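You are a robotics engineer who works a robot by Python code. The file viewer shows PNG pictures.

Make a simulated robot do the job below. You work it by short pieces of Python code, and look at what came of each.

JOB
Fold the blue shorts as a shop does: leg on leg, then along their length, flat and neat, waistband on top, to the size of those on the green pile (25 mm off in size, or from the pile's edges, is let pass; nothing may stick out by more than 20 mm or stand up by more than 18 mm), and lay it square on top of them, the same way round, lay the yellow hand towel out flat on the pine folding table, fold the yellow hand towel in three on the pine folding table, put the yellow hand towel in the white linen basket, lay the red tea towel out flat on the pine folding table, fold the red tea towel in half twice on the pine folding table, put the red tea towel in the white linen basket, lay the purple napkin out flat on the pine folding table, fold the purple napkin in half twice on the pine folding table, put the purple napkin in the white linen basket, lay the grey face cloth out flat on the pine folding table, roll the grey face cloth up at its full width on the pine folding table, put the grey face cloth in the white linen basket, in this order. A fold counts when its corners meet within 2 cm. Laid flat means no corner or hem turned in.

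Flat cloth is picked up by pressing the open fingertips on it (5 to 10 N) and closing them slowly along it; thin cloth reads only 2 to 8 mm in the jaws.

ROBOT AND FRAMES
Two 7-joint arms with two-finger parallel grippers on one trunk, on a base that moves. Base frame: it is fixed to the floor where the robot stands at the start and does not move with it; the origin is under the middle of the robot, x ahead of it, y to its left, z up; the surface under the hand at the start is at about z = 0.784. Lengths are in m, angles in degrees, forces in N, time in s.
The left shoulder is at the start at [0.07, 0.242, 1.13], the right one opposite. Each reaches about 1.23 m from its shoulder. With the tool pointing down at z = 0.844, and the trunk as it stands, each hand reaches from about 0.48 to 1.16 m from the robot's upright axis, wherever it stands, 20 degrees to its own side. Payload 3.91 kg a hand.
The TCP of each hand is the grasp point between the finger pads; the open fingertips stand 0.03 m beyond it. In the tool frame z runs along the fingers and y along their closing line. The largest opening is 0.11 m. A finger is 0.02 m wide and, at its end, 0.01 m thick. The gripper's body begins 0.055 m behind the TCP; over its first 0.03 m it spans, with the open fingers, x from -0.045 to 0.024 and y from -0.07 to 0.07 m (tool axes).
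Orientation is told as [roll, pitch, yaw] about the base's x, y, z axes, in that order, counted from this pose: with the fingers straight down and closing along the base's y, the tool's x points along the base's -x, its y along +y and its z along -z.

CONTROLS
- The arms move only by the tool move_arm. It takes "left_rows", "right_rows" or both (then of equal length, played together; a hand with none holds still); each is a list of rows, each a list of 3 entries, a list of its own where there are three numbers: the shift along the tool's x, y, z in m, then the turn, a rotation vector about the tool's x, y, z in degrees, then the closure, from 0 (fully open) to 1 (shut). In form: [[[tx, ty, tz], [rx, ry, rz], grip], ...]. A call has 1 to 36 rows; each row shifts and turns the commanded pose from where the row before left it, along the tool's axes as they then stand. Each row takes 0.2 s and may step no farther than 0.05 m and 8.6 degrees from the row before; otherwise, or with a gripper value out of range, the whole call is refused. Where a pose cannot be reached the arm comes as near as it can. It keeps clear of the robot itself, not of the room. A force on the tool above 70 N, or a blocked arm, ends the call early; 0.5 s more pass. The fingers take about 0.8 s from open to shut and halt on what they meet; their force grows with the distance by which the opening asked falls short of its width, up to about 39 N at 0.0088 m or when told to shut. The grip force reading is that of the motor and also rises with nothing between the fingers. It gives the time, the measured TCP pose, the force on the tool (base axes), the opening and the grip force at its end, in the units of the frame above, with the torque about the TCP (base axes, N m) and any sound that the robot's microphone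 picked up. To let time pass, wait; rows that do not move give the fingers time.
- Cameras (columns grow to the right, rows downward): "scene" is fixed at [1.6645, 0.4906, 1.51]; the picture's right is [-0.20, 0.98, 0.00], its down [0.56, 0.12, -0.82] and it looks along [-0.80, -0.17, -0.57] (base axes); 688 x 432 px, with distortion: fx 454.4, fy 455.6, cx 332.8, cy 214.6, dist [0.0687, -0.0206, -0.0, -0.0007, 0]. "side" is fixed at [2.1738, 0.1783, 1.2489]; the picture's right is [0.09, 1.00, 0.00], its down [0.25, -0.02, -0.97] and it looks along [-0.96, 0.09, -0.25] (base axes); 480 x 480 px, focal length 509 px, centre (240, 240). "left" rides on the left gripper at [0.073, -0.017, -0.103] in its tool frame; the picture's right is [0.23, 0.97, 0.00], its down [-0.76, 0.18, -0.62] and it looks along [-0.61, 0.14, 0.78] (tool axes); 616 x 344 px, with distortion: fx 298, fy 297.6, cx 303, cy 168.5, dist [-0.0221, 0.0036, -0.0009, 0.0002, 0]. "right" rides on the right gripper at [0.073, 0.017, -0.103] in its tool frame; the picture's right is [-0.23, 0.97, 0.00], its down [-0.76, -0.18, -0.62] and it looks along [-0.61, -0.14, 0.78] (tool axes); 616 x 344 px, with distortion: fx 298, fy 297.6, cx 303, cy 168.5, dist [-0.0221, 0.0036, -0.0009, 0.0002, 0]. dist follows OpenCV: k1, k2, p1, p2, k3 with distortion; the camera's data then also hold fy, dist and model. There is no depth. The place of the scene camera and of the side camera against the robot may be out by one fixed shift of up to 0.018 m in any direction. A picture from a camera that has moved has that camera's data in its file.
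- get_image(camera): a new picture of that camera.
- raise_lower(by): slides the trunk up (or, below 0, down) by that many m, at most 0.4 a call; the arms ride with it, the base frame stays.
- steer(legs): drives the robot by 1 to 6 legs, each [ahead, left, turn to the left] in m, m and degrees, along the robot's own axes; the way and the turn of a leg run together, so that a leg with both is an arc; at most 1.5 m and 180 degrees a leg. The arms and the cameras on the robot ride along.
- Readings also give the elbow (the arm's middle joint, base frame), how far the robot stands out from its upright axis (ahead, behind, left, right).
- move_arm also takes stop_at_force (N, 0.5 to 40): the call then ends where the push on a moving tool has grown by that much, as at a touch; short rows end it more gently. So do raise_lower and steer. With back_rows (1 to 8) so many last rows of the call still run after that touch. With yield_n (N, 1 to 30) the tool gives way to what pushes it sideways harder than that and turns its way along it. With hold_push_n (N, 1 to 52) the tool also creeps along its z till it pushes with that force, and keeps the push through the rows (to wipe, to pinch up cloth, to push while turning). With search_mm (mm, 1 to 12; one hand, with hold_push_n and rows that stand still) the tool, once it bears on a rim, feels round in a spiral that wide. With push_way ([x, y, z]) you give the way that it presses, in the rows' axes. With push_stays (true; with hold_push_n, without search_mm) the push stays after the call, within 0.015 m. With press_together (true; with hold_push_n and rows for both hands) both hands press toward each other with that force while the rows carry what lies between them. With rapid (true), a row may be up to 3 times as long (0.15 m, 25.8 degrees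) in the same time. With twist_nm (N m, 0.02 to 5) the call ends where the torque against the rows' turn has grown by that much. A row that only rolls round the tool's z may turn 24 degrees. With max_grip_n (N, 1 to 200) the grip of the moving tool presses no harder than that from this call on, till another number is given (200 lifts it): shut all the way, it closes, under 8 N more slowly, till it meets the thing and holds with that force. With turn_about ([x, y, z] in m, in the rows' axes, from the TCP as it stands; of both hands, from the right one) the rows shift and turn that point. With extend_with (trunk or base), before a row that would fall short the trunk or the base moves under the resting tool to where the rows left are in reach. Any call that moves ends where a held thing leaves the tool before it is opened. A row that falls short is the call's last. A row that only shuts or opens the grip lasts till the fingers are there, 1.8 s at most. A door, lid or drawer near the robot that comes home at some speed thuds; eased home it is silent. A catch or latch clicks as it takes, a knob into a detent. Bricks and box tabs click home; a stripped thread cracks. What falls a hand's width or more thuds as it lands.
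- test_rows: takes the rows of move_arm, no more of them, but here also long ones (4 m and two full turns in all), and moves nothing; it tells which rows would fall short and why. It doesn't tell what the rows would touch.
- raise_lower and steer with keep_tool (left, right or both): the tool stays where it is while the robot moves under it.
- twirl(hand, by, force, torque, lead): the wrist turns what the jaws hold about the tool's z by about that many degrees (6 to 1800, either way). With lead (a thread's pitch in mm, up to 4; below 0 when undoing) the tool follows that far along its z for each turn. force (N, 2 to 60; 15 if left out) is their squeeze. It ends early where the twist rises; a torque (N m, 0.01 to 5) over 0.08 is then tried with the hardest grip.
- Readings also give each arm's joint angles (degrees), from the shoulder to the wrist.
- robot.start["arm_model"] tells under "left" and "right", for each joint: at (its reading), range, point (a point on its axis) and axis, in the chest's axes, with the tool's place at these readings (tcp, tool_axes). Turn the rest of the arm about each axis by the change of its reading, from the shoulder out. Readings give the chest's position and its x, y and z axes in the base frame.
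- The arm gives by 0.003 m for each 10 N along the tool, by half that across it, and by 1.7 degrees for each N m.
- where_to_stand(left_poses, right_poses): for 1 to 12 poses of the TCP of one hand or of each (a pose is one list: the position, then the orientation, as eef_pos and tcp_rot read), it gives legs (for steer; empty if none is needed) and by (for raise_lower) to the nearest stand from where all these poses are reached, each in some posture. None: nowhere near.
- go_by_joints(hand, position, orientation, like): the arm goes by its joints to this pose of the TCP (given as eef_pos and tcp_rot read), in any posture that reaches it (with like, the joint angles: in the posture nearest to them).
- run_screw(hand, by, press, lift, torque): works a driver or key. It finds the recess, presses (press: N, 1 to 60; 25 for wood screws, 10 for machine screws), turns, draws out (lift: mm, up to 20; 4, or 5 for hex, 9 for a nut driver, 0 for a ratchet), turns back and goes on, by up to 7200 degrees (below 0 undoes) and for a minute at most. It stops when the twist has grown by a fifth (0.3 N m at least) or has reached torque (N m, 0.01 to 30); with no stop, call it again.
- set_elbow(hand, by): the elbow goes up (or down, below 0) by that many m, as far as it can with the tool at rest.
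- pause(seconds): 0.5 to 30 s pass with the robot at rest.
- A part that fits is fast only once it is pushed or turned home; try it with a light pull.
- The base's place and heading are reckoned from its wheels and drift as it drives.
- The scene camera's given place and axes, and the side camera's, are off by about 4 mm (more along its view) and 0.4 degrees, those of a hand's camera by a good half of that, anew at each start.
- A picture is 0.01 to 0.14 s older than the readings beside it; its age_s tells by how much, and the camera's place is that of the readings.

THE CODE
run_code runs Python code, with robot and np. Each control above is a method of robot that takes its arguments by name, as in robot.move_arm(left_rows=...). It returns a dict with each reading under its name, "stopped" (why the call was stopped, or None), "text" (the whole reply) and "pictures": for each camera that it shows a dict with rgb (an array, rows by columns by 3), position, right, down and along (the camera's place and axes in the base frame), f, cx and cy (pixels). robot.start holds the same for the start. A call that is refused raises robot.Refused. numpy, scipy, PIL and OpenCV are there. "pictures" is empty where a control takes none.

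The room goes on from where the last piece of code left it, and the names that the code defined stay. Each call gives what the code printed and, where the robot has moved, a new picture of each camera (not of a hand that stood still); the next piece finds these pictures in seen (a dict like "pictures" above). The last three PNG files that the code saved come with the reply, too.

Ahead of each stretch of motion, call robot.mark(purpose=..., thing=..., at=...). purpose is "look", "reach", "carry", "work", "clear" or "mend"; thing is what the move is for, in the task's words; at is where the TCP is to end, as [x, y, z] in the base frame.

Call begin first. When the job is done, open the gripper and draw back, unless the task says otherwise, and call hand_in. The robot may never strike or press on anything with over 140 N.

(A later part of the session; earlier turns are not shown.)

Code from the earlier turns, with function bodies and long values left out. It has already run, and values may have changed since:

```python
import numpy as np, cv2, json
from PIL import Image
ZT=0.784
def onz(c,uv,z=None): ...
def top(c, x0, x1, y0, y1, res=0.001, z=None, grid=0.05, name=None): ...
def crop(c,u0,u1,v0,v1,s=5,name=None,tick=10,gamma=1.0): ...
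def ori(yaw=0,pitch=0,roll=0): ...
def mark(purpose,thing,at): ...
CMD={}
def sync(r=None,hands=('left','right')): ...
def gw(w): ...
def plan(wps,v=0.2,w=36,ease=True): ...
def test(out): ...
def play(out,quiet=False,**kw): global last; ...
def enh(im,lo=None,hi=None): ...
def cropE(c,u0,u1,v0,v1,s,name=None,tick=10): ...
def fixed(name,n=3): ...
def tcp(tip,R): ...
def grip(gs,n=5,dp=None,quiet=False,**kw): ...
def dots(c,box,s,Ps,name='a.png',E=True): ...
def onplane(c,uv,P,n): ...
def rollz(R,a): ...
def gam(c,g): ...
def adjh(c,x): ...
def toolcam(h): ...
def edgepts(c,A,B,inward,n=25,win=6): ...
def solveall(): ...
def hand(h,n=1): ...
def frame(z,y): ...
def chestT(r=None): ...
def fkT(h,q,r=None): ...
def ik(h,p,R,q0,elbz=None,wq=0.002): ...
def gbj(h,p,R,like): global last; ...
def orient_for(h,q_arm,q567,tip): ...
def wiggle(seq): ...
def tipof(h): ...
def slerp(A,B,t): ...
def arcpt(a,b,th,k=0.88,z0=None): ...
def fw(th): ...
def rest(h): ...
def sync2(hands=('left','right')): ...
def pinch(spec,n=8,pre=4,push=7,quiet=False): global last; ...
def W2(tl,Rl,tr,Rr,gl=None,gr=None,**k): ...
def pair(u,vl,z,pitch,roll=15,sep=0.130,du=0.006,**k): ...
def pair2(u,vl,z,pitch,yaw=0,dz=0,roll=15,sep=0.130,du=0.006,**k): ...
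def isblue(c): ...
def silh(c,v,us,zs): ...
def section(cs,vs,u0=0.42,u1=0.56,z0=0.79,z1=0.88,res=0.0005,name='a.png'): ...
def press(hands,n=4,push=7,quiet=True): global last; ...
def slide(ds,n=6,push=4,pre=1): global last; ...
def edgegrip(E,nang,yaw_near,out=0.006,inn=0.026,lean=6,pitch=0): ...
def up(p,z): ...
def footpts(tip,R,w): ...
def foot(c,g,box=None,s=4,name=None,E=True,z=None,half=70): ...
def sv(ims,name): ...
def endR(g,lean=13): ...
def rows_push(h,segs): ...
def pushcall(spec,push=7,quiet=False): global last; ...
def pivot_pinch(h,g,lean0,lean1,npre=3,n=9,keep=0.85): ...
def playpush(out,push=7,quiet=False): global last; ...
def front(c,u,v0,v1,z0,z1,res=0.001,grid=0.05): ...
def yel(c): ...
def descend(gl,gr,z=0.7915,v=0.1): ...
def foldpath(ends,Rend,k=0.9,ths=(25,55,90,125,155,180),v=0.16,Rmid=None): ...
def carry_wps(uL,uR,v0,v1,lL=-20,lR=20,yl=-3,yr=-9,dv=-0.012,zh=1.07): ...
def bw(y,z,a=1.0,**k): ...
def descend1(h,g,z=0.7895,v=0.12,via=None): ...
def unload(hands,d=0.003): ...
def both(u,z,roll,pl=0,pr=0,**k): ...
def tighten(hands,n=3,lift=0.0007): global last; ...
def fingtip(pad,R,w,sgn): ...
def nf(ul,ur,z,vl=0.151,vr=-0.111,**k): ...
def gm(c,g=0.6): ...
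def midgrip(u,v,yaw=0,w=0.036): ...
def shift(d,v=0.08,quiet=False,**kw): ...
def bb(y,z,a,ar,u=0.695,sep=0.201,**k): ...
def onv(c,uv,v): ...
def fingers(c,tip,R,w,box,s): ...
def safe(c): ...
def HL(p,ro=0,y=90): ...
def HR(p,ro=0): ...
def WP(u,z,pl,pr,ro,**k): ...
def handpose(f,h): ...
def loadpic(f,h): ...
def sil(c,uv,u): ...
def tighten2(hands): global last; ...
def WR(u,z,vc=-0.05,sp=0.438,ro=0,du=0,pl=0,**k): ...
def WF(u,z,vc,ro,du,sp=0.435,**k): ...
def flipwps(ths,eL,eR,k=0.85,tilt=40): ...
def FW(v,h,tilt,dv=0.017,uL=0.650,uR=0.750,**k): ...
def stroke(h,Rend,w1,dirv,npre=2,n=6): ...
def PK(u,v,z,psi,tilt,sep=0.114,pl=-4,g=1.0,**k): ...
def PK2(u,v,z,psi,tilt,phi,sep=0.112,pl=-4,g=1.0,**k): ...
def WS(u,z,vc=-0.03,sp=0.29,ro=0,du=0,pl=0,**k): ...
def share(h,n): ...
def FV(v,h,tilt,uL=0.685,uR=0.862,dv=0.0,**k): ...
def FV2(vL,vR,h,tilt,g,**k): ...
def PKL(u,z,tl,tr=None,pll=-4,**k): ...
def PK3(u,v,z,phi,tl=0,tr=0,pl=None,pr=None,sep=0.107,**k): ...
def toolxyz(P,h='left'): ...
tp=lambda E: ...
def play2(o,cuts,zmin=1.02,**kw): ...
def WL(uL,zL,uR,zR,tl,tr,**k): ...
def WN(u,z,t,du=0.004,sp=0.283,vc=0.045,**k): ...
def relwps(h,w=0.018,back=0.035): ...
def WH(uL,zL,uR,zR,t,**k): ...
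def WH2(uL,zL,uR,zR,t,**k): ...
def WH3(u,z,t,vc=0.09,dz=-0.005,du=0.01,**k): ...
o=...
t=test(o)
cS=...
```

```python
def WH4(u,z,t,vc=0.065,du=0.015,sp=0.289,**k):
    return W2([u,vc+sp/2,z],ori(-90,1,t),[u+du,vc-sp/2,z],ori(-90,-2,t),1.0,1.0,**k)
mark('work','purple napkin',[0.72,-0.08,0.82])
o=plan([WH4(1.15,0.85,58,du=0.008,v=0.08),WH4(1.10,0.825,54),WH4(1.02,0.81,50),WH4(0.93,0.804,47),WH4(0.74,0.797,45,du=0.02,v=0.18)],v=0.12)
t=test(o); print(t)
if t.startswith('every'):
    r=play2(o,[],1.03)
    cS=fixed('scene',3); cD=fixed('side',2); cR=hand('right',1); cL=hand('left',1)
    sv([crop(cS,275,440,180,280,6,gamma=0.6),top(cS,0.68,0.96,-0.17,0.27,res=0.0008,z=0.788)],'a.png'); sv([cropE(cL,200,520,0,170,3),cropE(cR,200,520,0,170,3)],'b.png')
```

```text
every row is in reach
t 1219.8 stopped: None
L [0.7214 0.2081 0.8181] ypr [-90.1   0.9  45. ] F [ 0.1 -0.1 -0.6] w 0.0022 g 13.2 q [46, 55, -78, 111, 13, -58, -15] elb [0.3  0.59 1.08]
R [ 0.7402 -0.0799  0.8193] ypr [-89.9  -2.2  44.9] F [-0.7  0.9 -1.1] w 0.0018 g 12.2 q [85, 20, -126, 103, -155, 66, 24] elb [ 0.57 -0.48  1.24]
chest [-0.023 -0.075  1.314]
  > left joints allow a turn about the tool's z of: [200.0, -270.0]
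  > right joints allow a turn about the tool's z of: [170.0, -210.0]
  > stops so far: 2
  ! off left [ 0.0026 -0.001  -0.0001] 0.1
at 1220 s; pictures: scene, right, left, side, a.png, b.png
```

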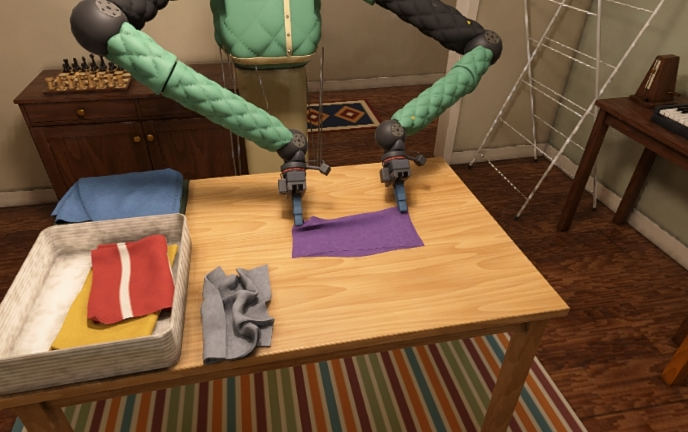

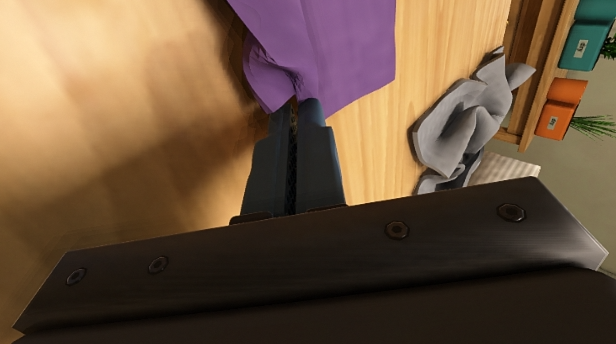

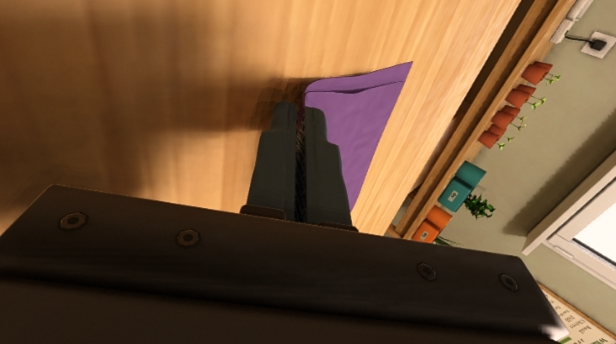

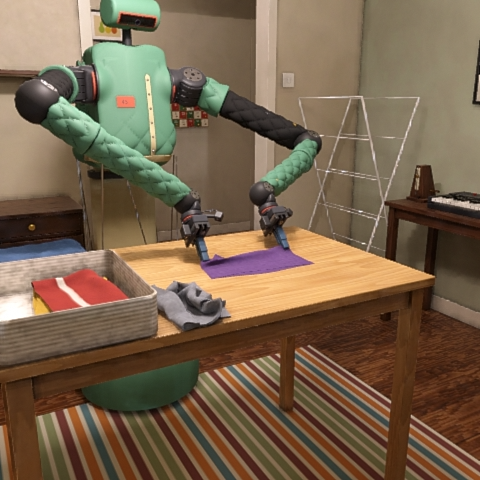

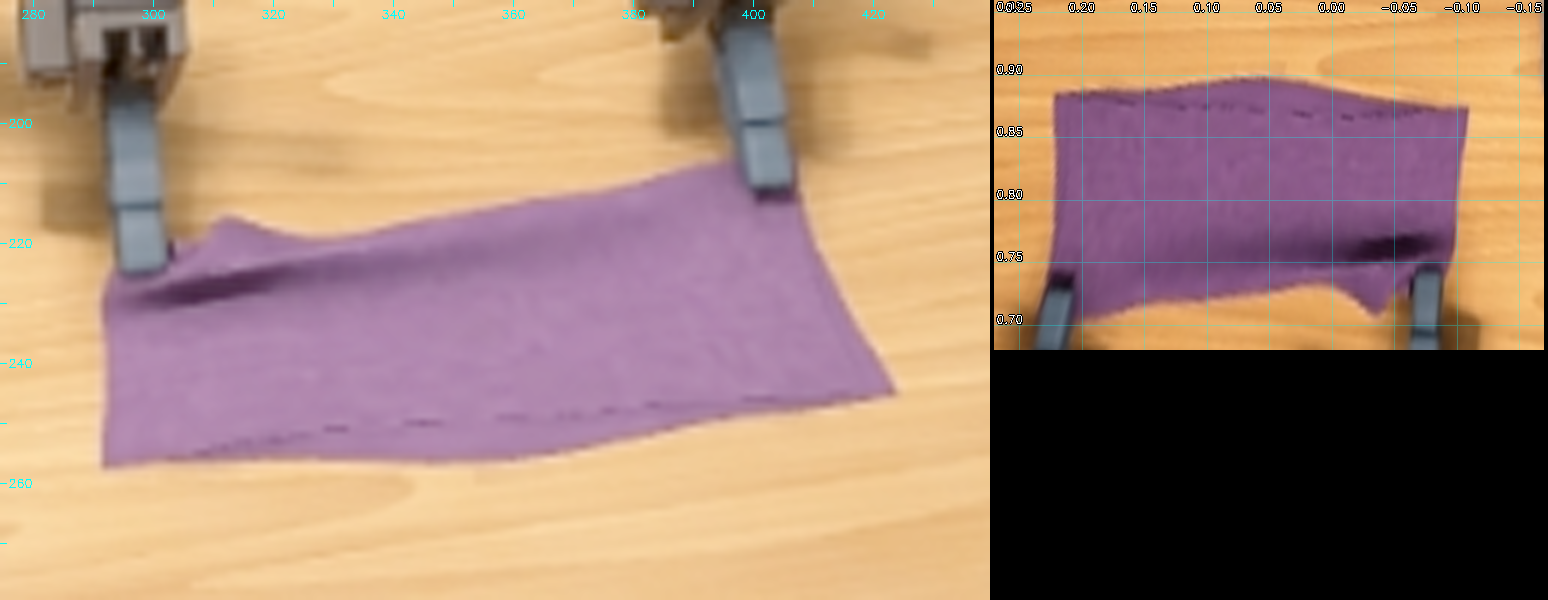

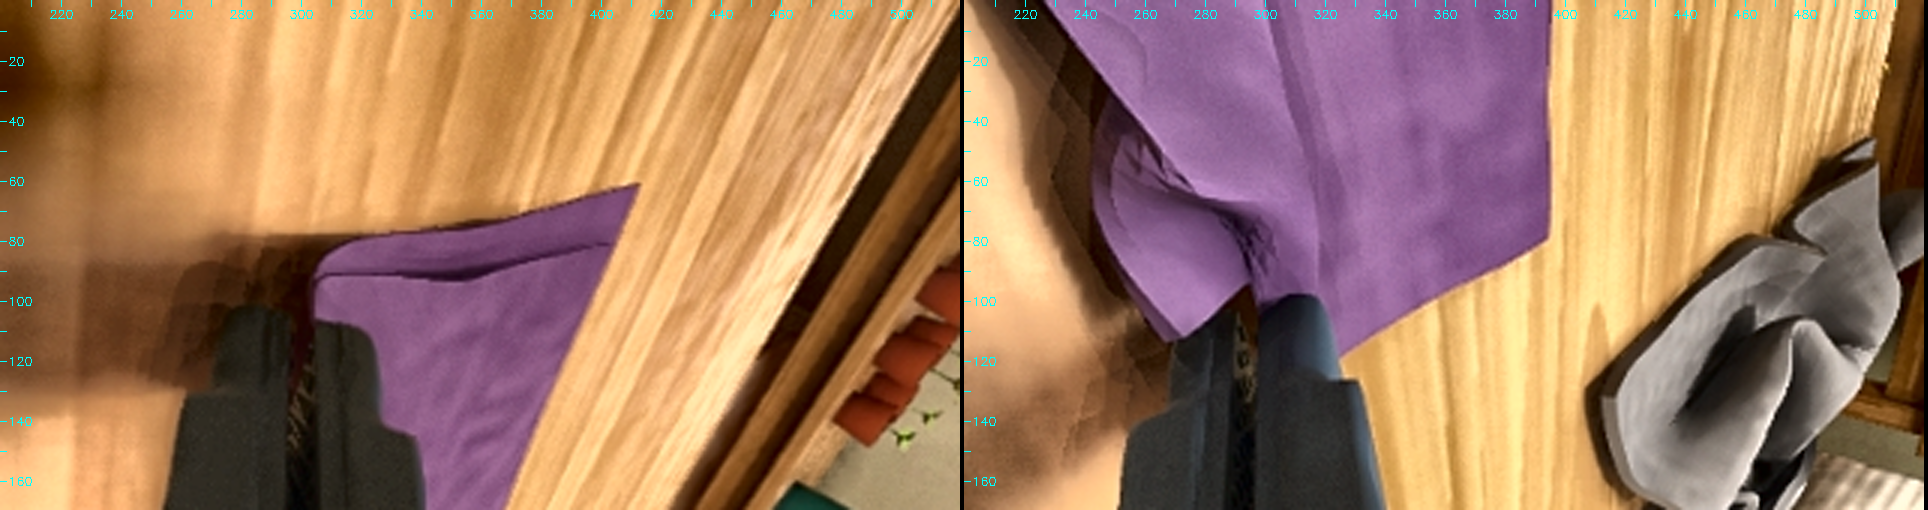

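```python
sync2()
l1,l2,Rl=relwps('left',0.02,0.04); r1,r2,Rr=relwps('right',0.03,0.04)
mark('clear','purple napkin',[0.78,0.22,0.9])
o=plan([W2(l1,Rl,r1,Rr,gw(0.02),gw(0.03),n=3),W2(l2,Rl,r2,Rr,v=0.06),
        W2(l2+[0.0,0.01,0.05],ori(-90,0,28),r2+[0,-0.01,0.045],ori(-90,0,28)),
        W2([0.76,0.22,0.89],ori(-70,0,4),[0.76,-0.13,0.885],ori(-90,0,4),gw(0.036),gw(0.034))],v=0.14)
print(test(o)); r=play2(o,[],1.03)
cS=fixed('scene',6); cD=fixed('side',4); cR=hand('right',3); cL=hand('left',3)
sv([crop(cS,275,440,190,275,9,gamma=0.6)],'a.png')
sv([enh(top(cL,0.68,0.94,-0.15,0.27,res=0.0006,z=0.787)),enh(top(cR,0.68,0.94,-0.15,0.27,res=0.0006,z=0.787))],'b.png'); crop(cD,185,325,235,290,10,'c.png',gamma=0.6)
```

```text
every row is in reach
t 1223.7 stopped: None
L [0.7587 0.218  0.9211] ypr [-69.9   0.    4. ] F [ 0.5  0.9 -0.3] w 0.0363 g 0.0 q [61, 50, -73, 100, 68, -86, -22] elb [0.39 0.56 1.14]
R [ 0.7567 -0.1289  0.913 ] ypr [-90.    0.4   4. ] F [-0.  -0.1  0.3] w 0.0338 g 0.0 q [94, 26, -119, 96, -93, 60, -19] elb [ 0.55 -0.53  1.33]
chest [-0.021 -0.076  1.312]
  > left joints allow a turn about the tool's z of: [150.0, -210.0]
  > right joints allow a turn about the tool's z of: [190.0, -150.0]
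  > stops so far: 2
at 1224 s; pictures: scene, right, left, side, a.png, b.png, c.png
```

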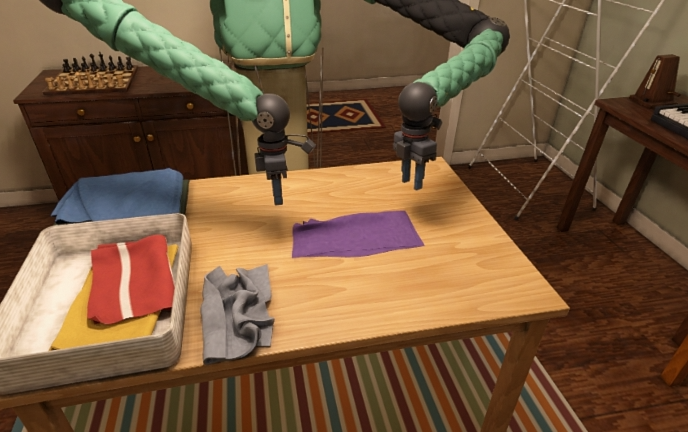

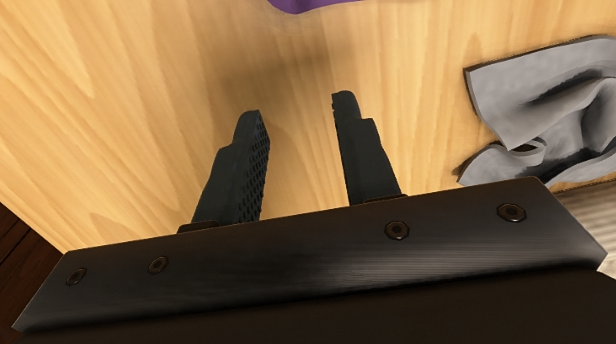

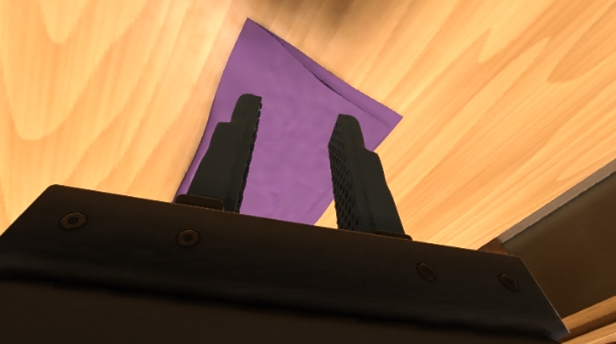

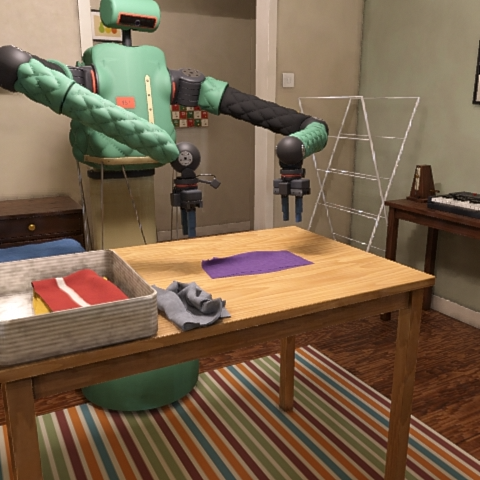

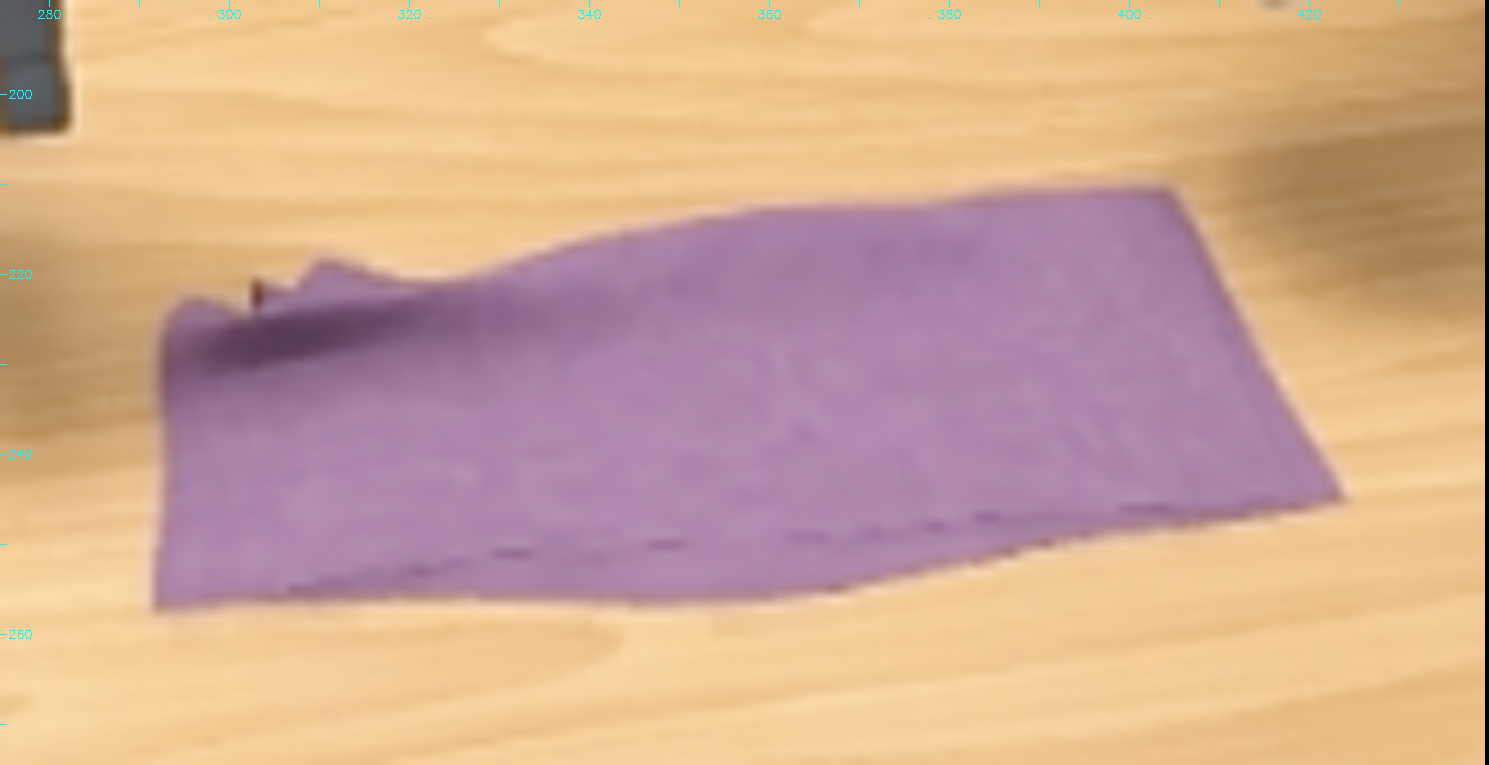

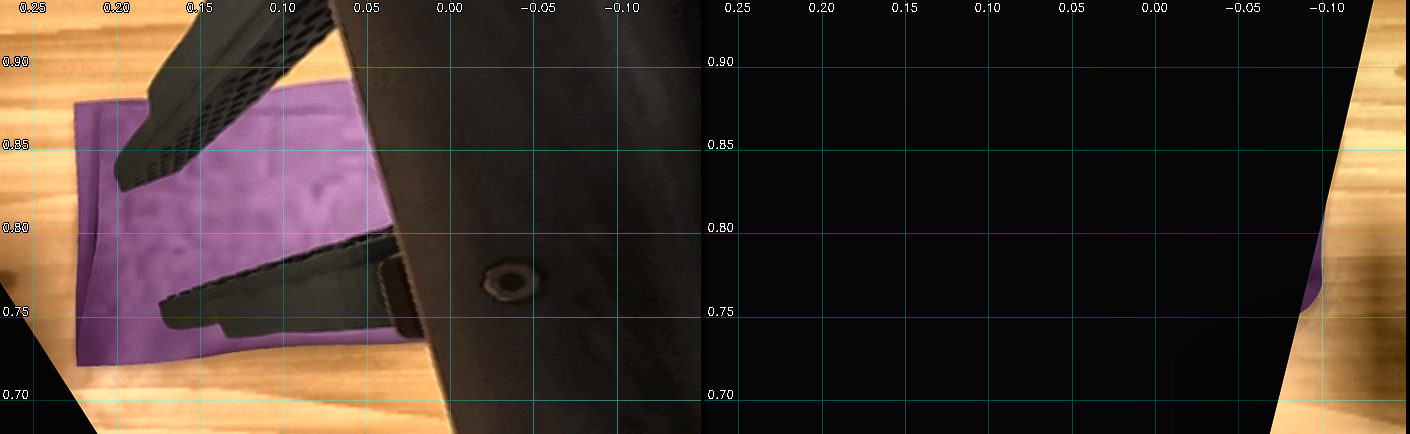

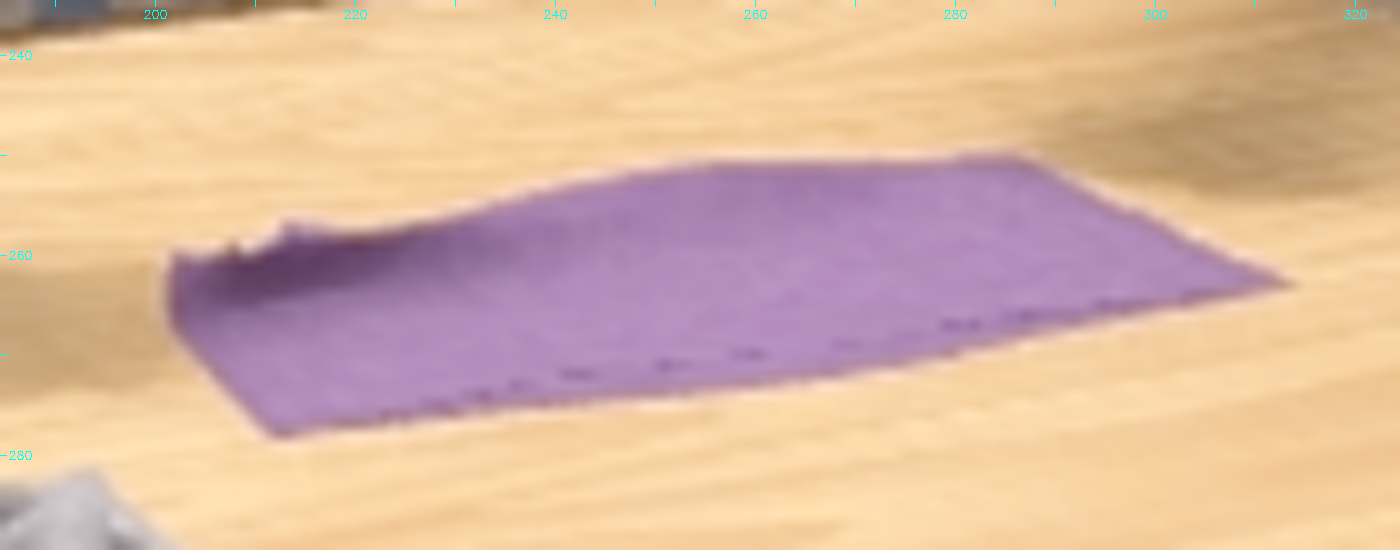

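```python
im=enh(top(cS,0.69,0.93,-0.14,0.26,res=0.0003,z=0.787,grid=0.02)); Image.fromarray(im).save('a.png')
for nm,px in [('TR',(291.5,257)),('BL',(424,245)),('top hem',(349,250)),('bot hem',(352,256.5)),('top hem',(332,251)),('bot hem',(333,256))]:
    print(nm,onz(cS,[px],0.787).round(4))
cropE(cL,330,420,80,170,9,'b.png')
```

```text
TR [ 0.8707 -0.1093  0.787 ]
BL [0.8832 0.2226 0.787 ]
top hem [0.8694 0.0335 0.787 ]
bot hem [0.8949 0.0355 0.787 ]
top hem [ 0.8658 -0.0087  0.787 ]
bot hem [ 0.8849 -0.0096  0.787 ]
at 1224 s; pictures: a.png, b.png
```

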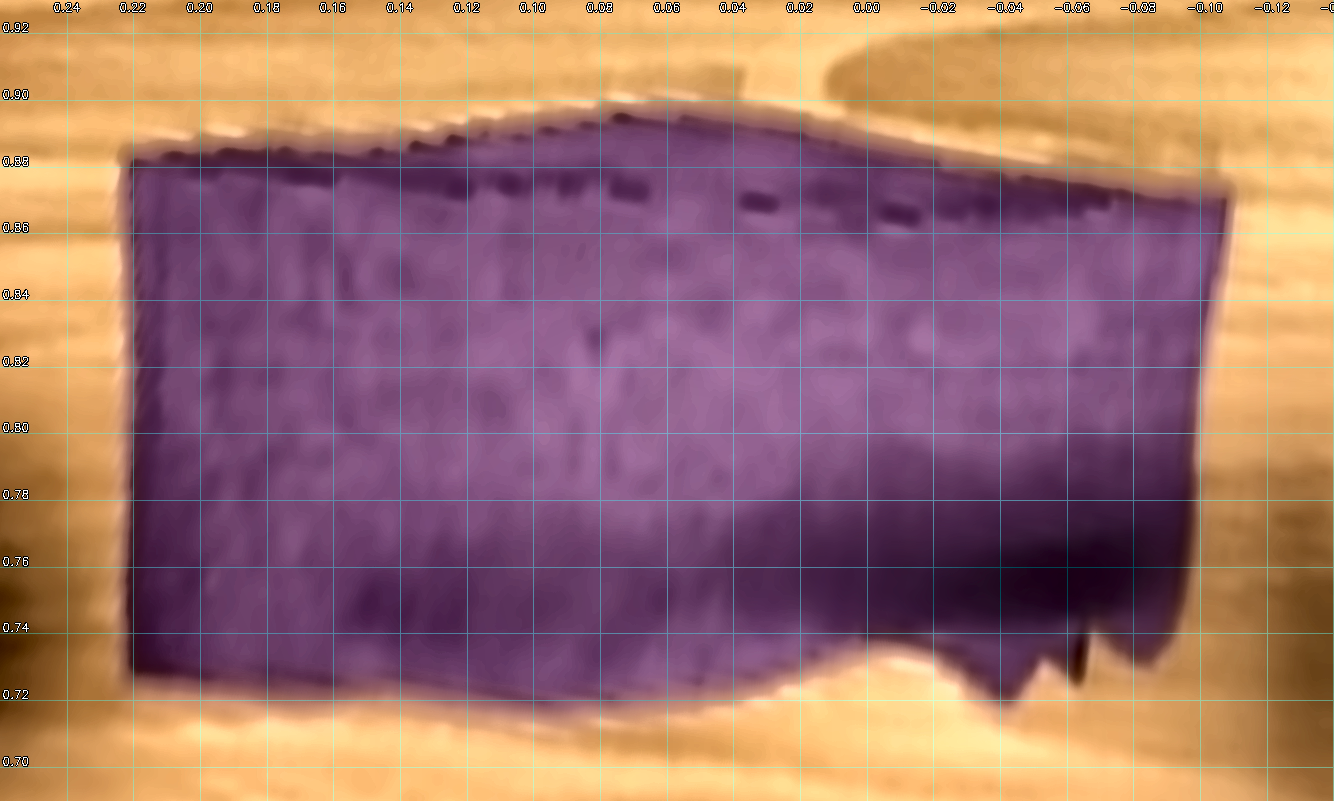

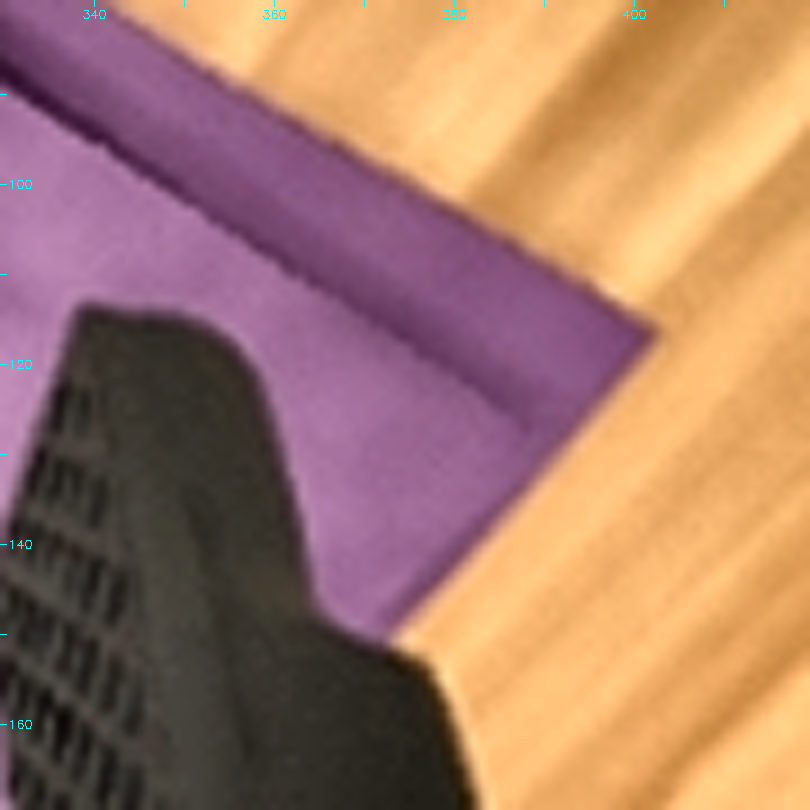

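```python
sync2()
Rp=ori(-90,20,0); Rd=ori(-90,-8,0)
pp=np.array([0.8875,0.04,0.7935]); pd=np.array([0.852,0.183,0.795])
mark('mend','purple napkin top layer',tcp(pd,Rd))
o=plan([W2(up(pd,0.83),Rd,up(pp,0.835)+[-0.01,-0.025,0],Rp,1.0,1.0),W2(up(pd,0.795),Rd,pp,Rp,v=0.06)],v=0.16)
print(test(o)); r=play(o,True)
r=robot.move_arm(right_rows=[[[0,0,0],[0,0,0],1.0]]*4,hold_push_n=7,push_stays=True); last=r; sync(r,['right'])
press(['left'],3,3,quiet=False)
cS=fixed('scene',3); cR=hand('right',2); cL=hand('left',2)
sv([cropE(cL,200,420,0,170,4),cropE(cR,180,400,0,170,4)],'b.png'); crop(cS,275,440,190,275,9,'a.png',gamma=0.6)
```

```text
every row is in reach
  ! off left [ 0.003  -0.0024 -0.0014] 0.4
[('left', array([0.8525, 0.1803, 0.7901]), array([0.7, 0.2, 0.5]))]
t 1228.7 stopped: None
L [0.8526 0.1846 0.8198] ypr [-90.4  -8.2  -0.1] F [0.7 0.2 0.5] w 0.0002 g 0.0 q [59, 38, -73, 77, 74, -77, -55] elb [0.44 0.48 1.09]
R [0.8868 0.0342 0.8172] ypr [-89.9  19.4   0.2] F [-0.4 -2.3  7.7] w 0.0 g 24.3 q [77, 10, -105, 60, -78, 54, -45] elb [ 0.58 -0.38  1.18]
chest [-0.021 -0.077  1.312]
  > left joints allow a turn about the tool's z of: [120.0, -230.0]
  > stops so far: 2
at 1229 s; pictures: scene, right, left, side, b.png, a.png
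```

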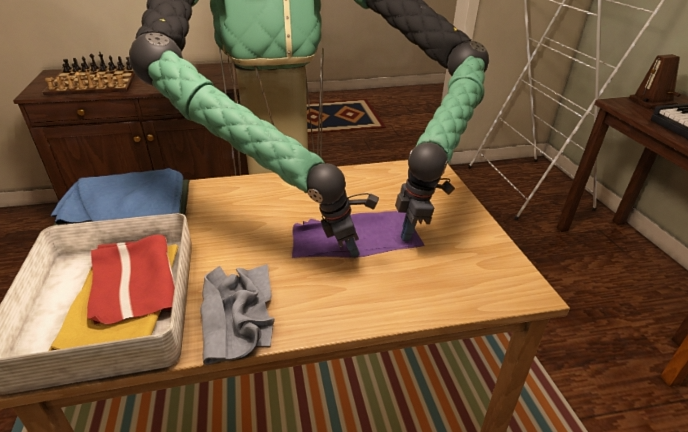

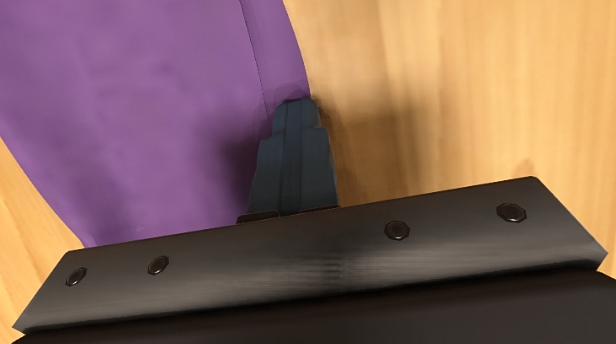

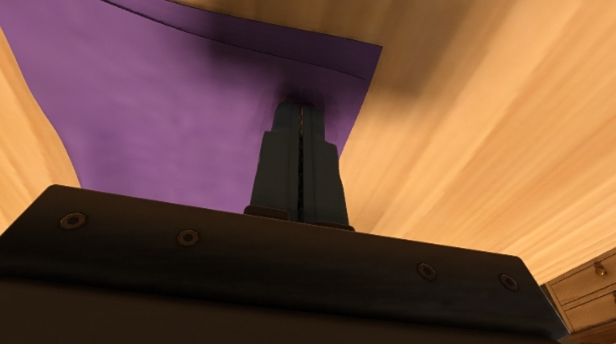

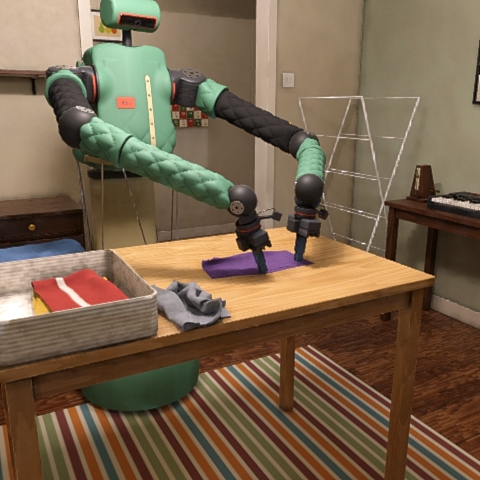

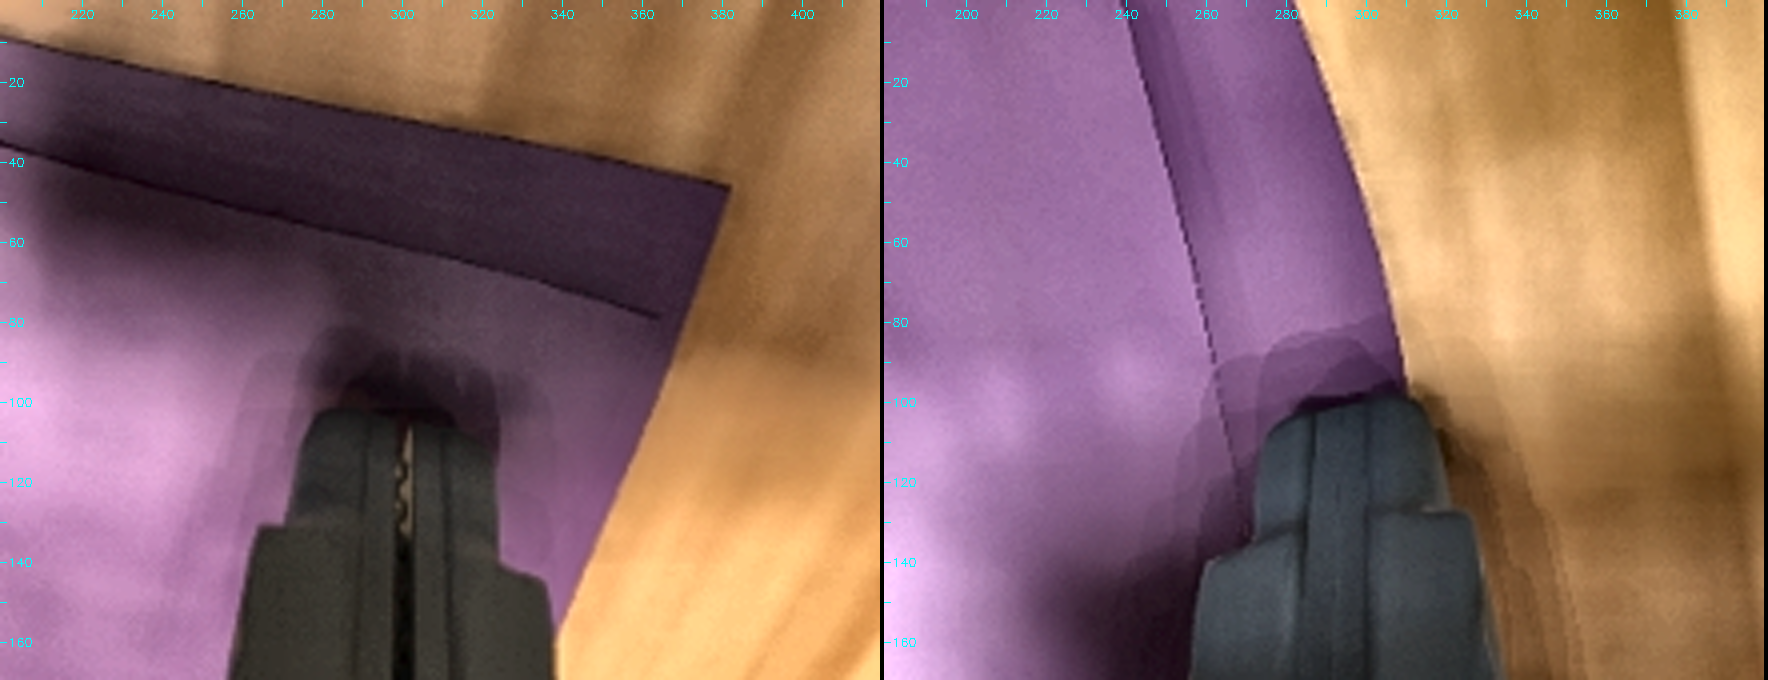

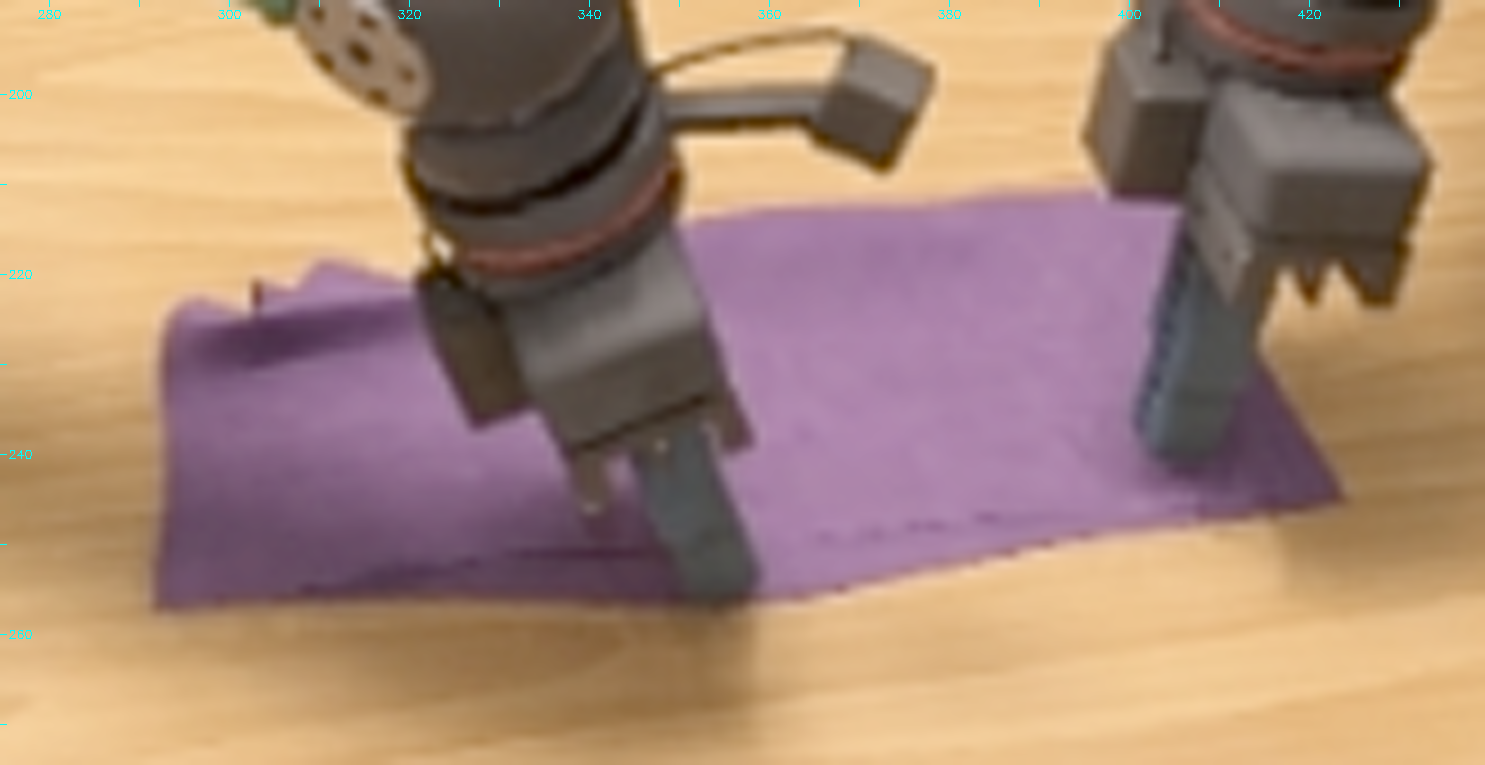

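```python
p,R,g=CMD['left']
L=[(p,R,1.0)]*3+[(p+np.array([0.001,0.021,0])*(i+1)/6,R,1.0) for i in range(6)]+[(p+np.array([0.001,0.021,0]),R,1.0)]
r=playpush({'left':L},push=3.5)
cS=fixed('scene',5); cR=hand('right',2); cL=hand('left',2)
sv([cropE(cL,200,420,0,170,4),cropE(cR,180,400,0,170,4)],'b.png'); cropE(cS,275,440,190,275,9,'a.png')
```

```text
t 1231.2 stopped: None
L [0.8544 0.2054 0.8176] ypr [-90.5  -8.2   0. ] F [ 0.6 -1.8  4. ] w 0.0002 g 0.1 q [59, 40, -73, 76, 75, -77, -57] elb [0.43 0.48 1.09]
R [0.8863 0.0334 0.8164] ypr [-89.9  19.6   0.2] F [ 0.4 -0.9  6.4] w 0.0 g 24.3 q [77, 10, -105, 60, -78, 54, -45] elb [ 0.58 -0.37  1.18]
chest [-0.021 -0.077  1.312]
  > left joints allow a turn about the tool's z of: [110.0, -280.0]
  > stops so far: 2
left tip [0.8543 0.2011 0.7879]
at 1231 s; pictures: scene, left, side, b.png, a.png
```

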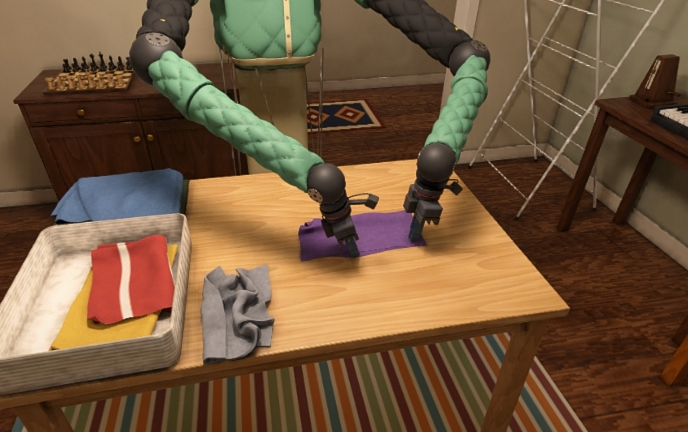

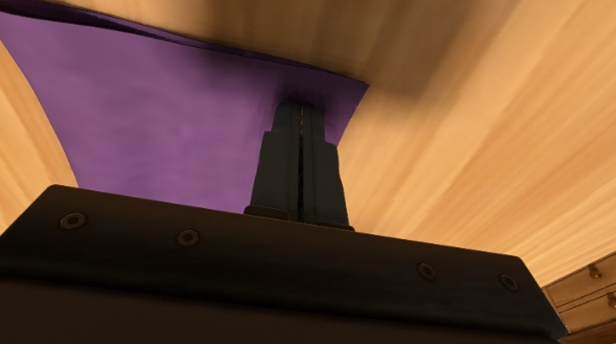

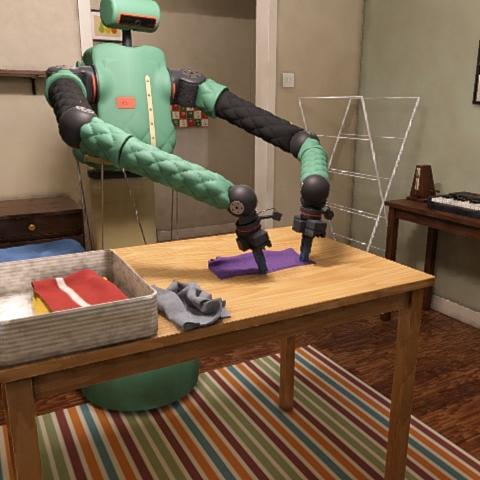

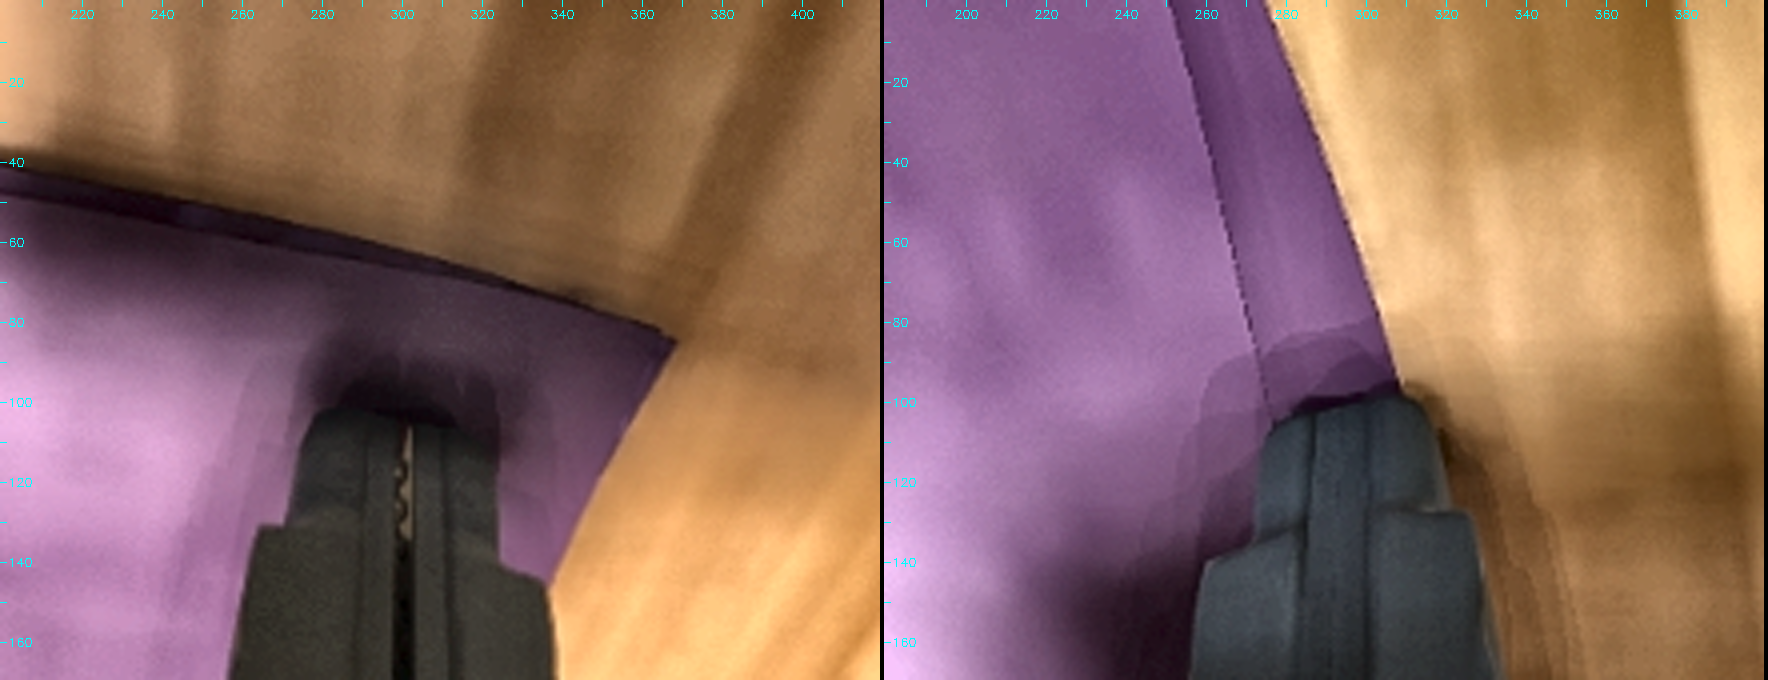

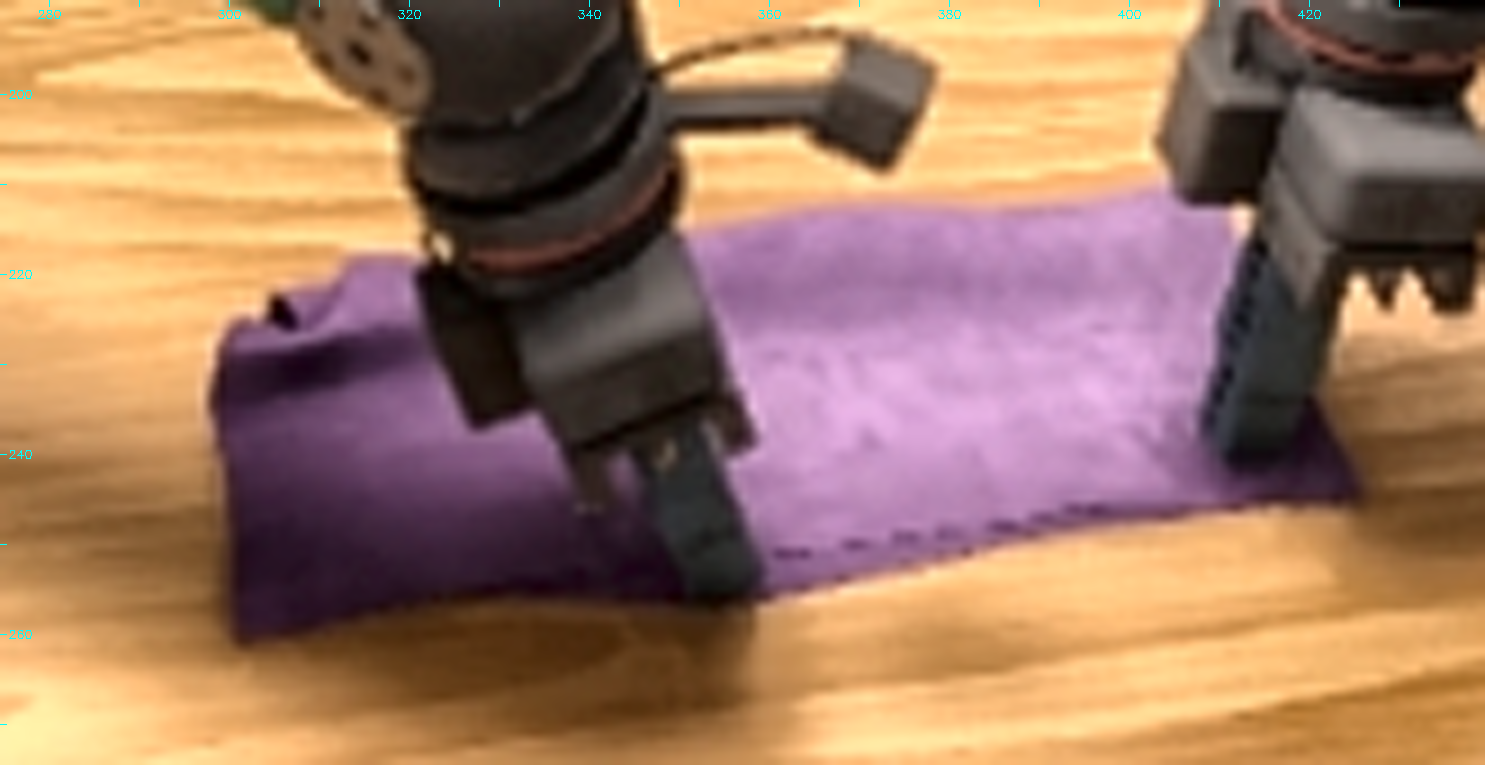

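```python
cS=fixed('scene',10); cD=fixed('side',10)
sv([cropE(cS,292,352,225,267,13),cropE(cD,203,263,250,285,12)],'a.png')
Image.fromarray(enh(top(cS,0.69,0.93,-0.14,0.26,res=0.0003,z=0.787,grid=0.02))).save('b.png')
```

```text
at 1231 s; pictures: a.png, b.png
```

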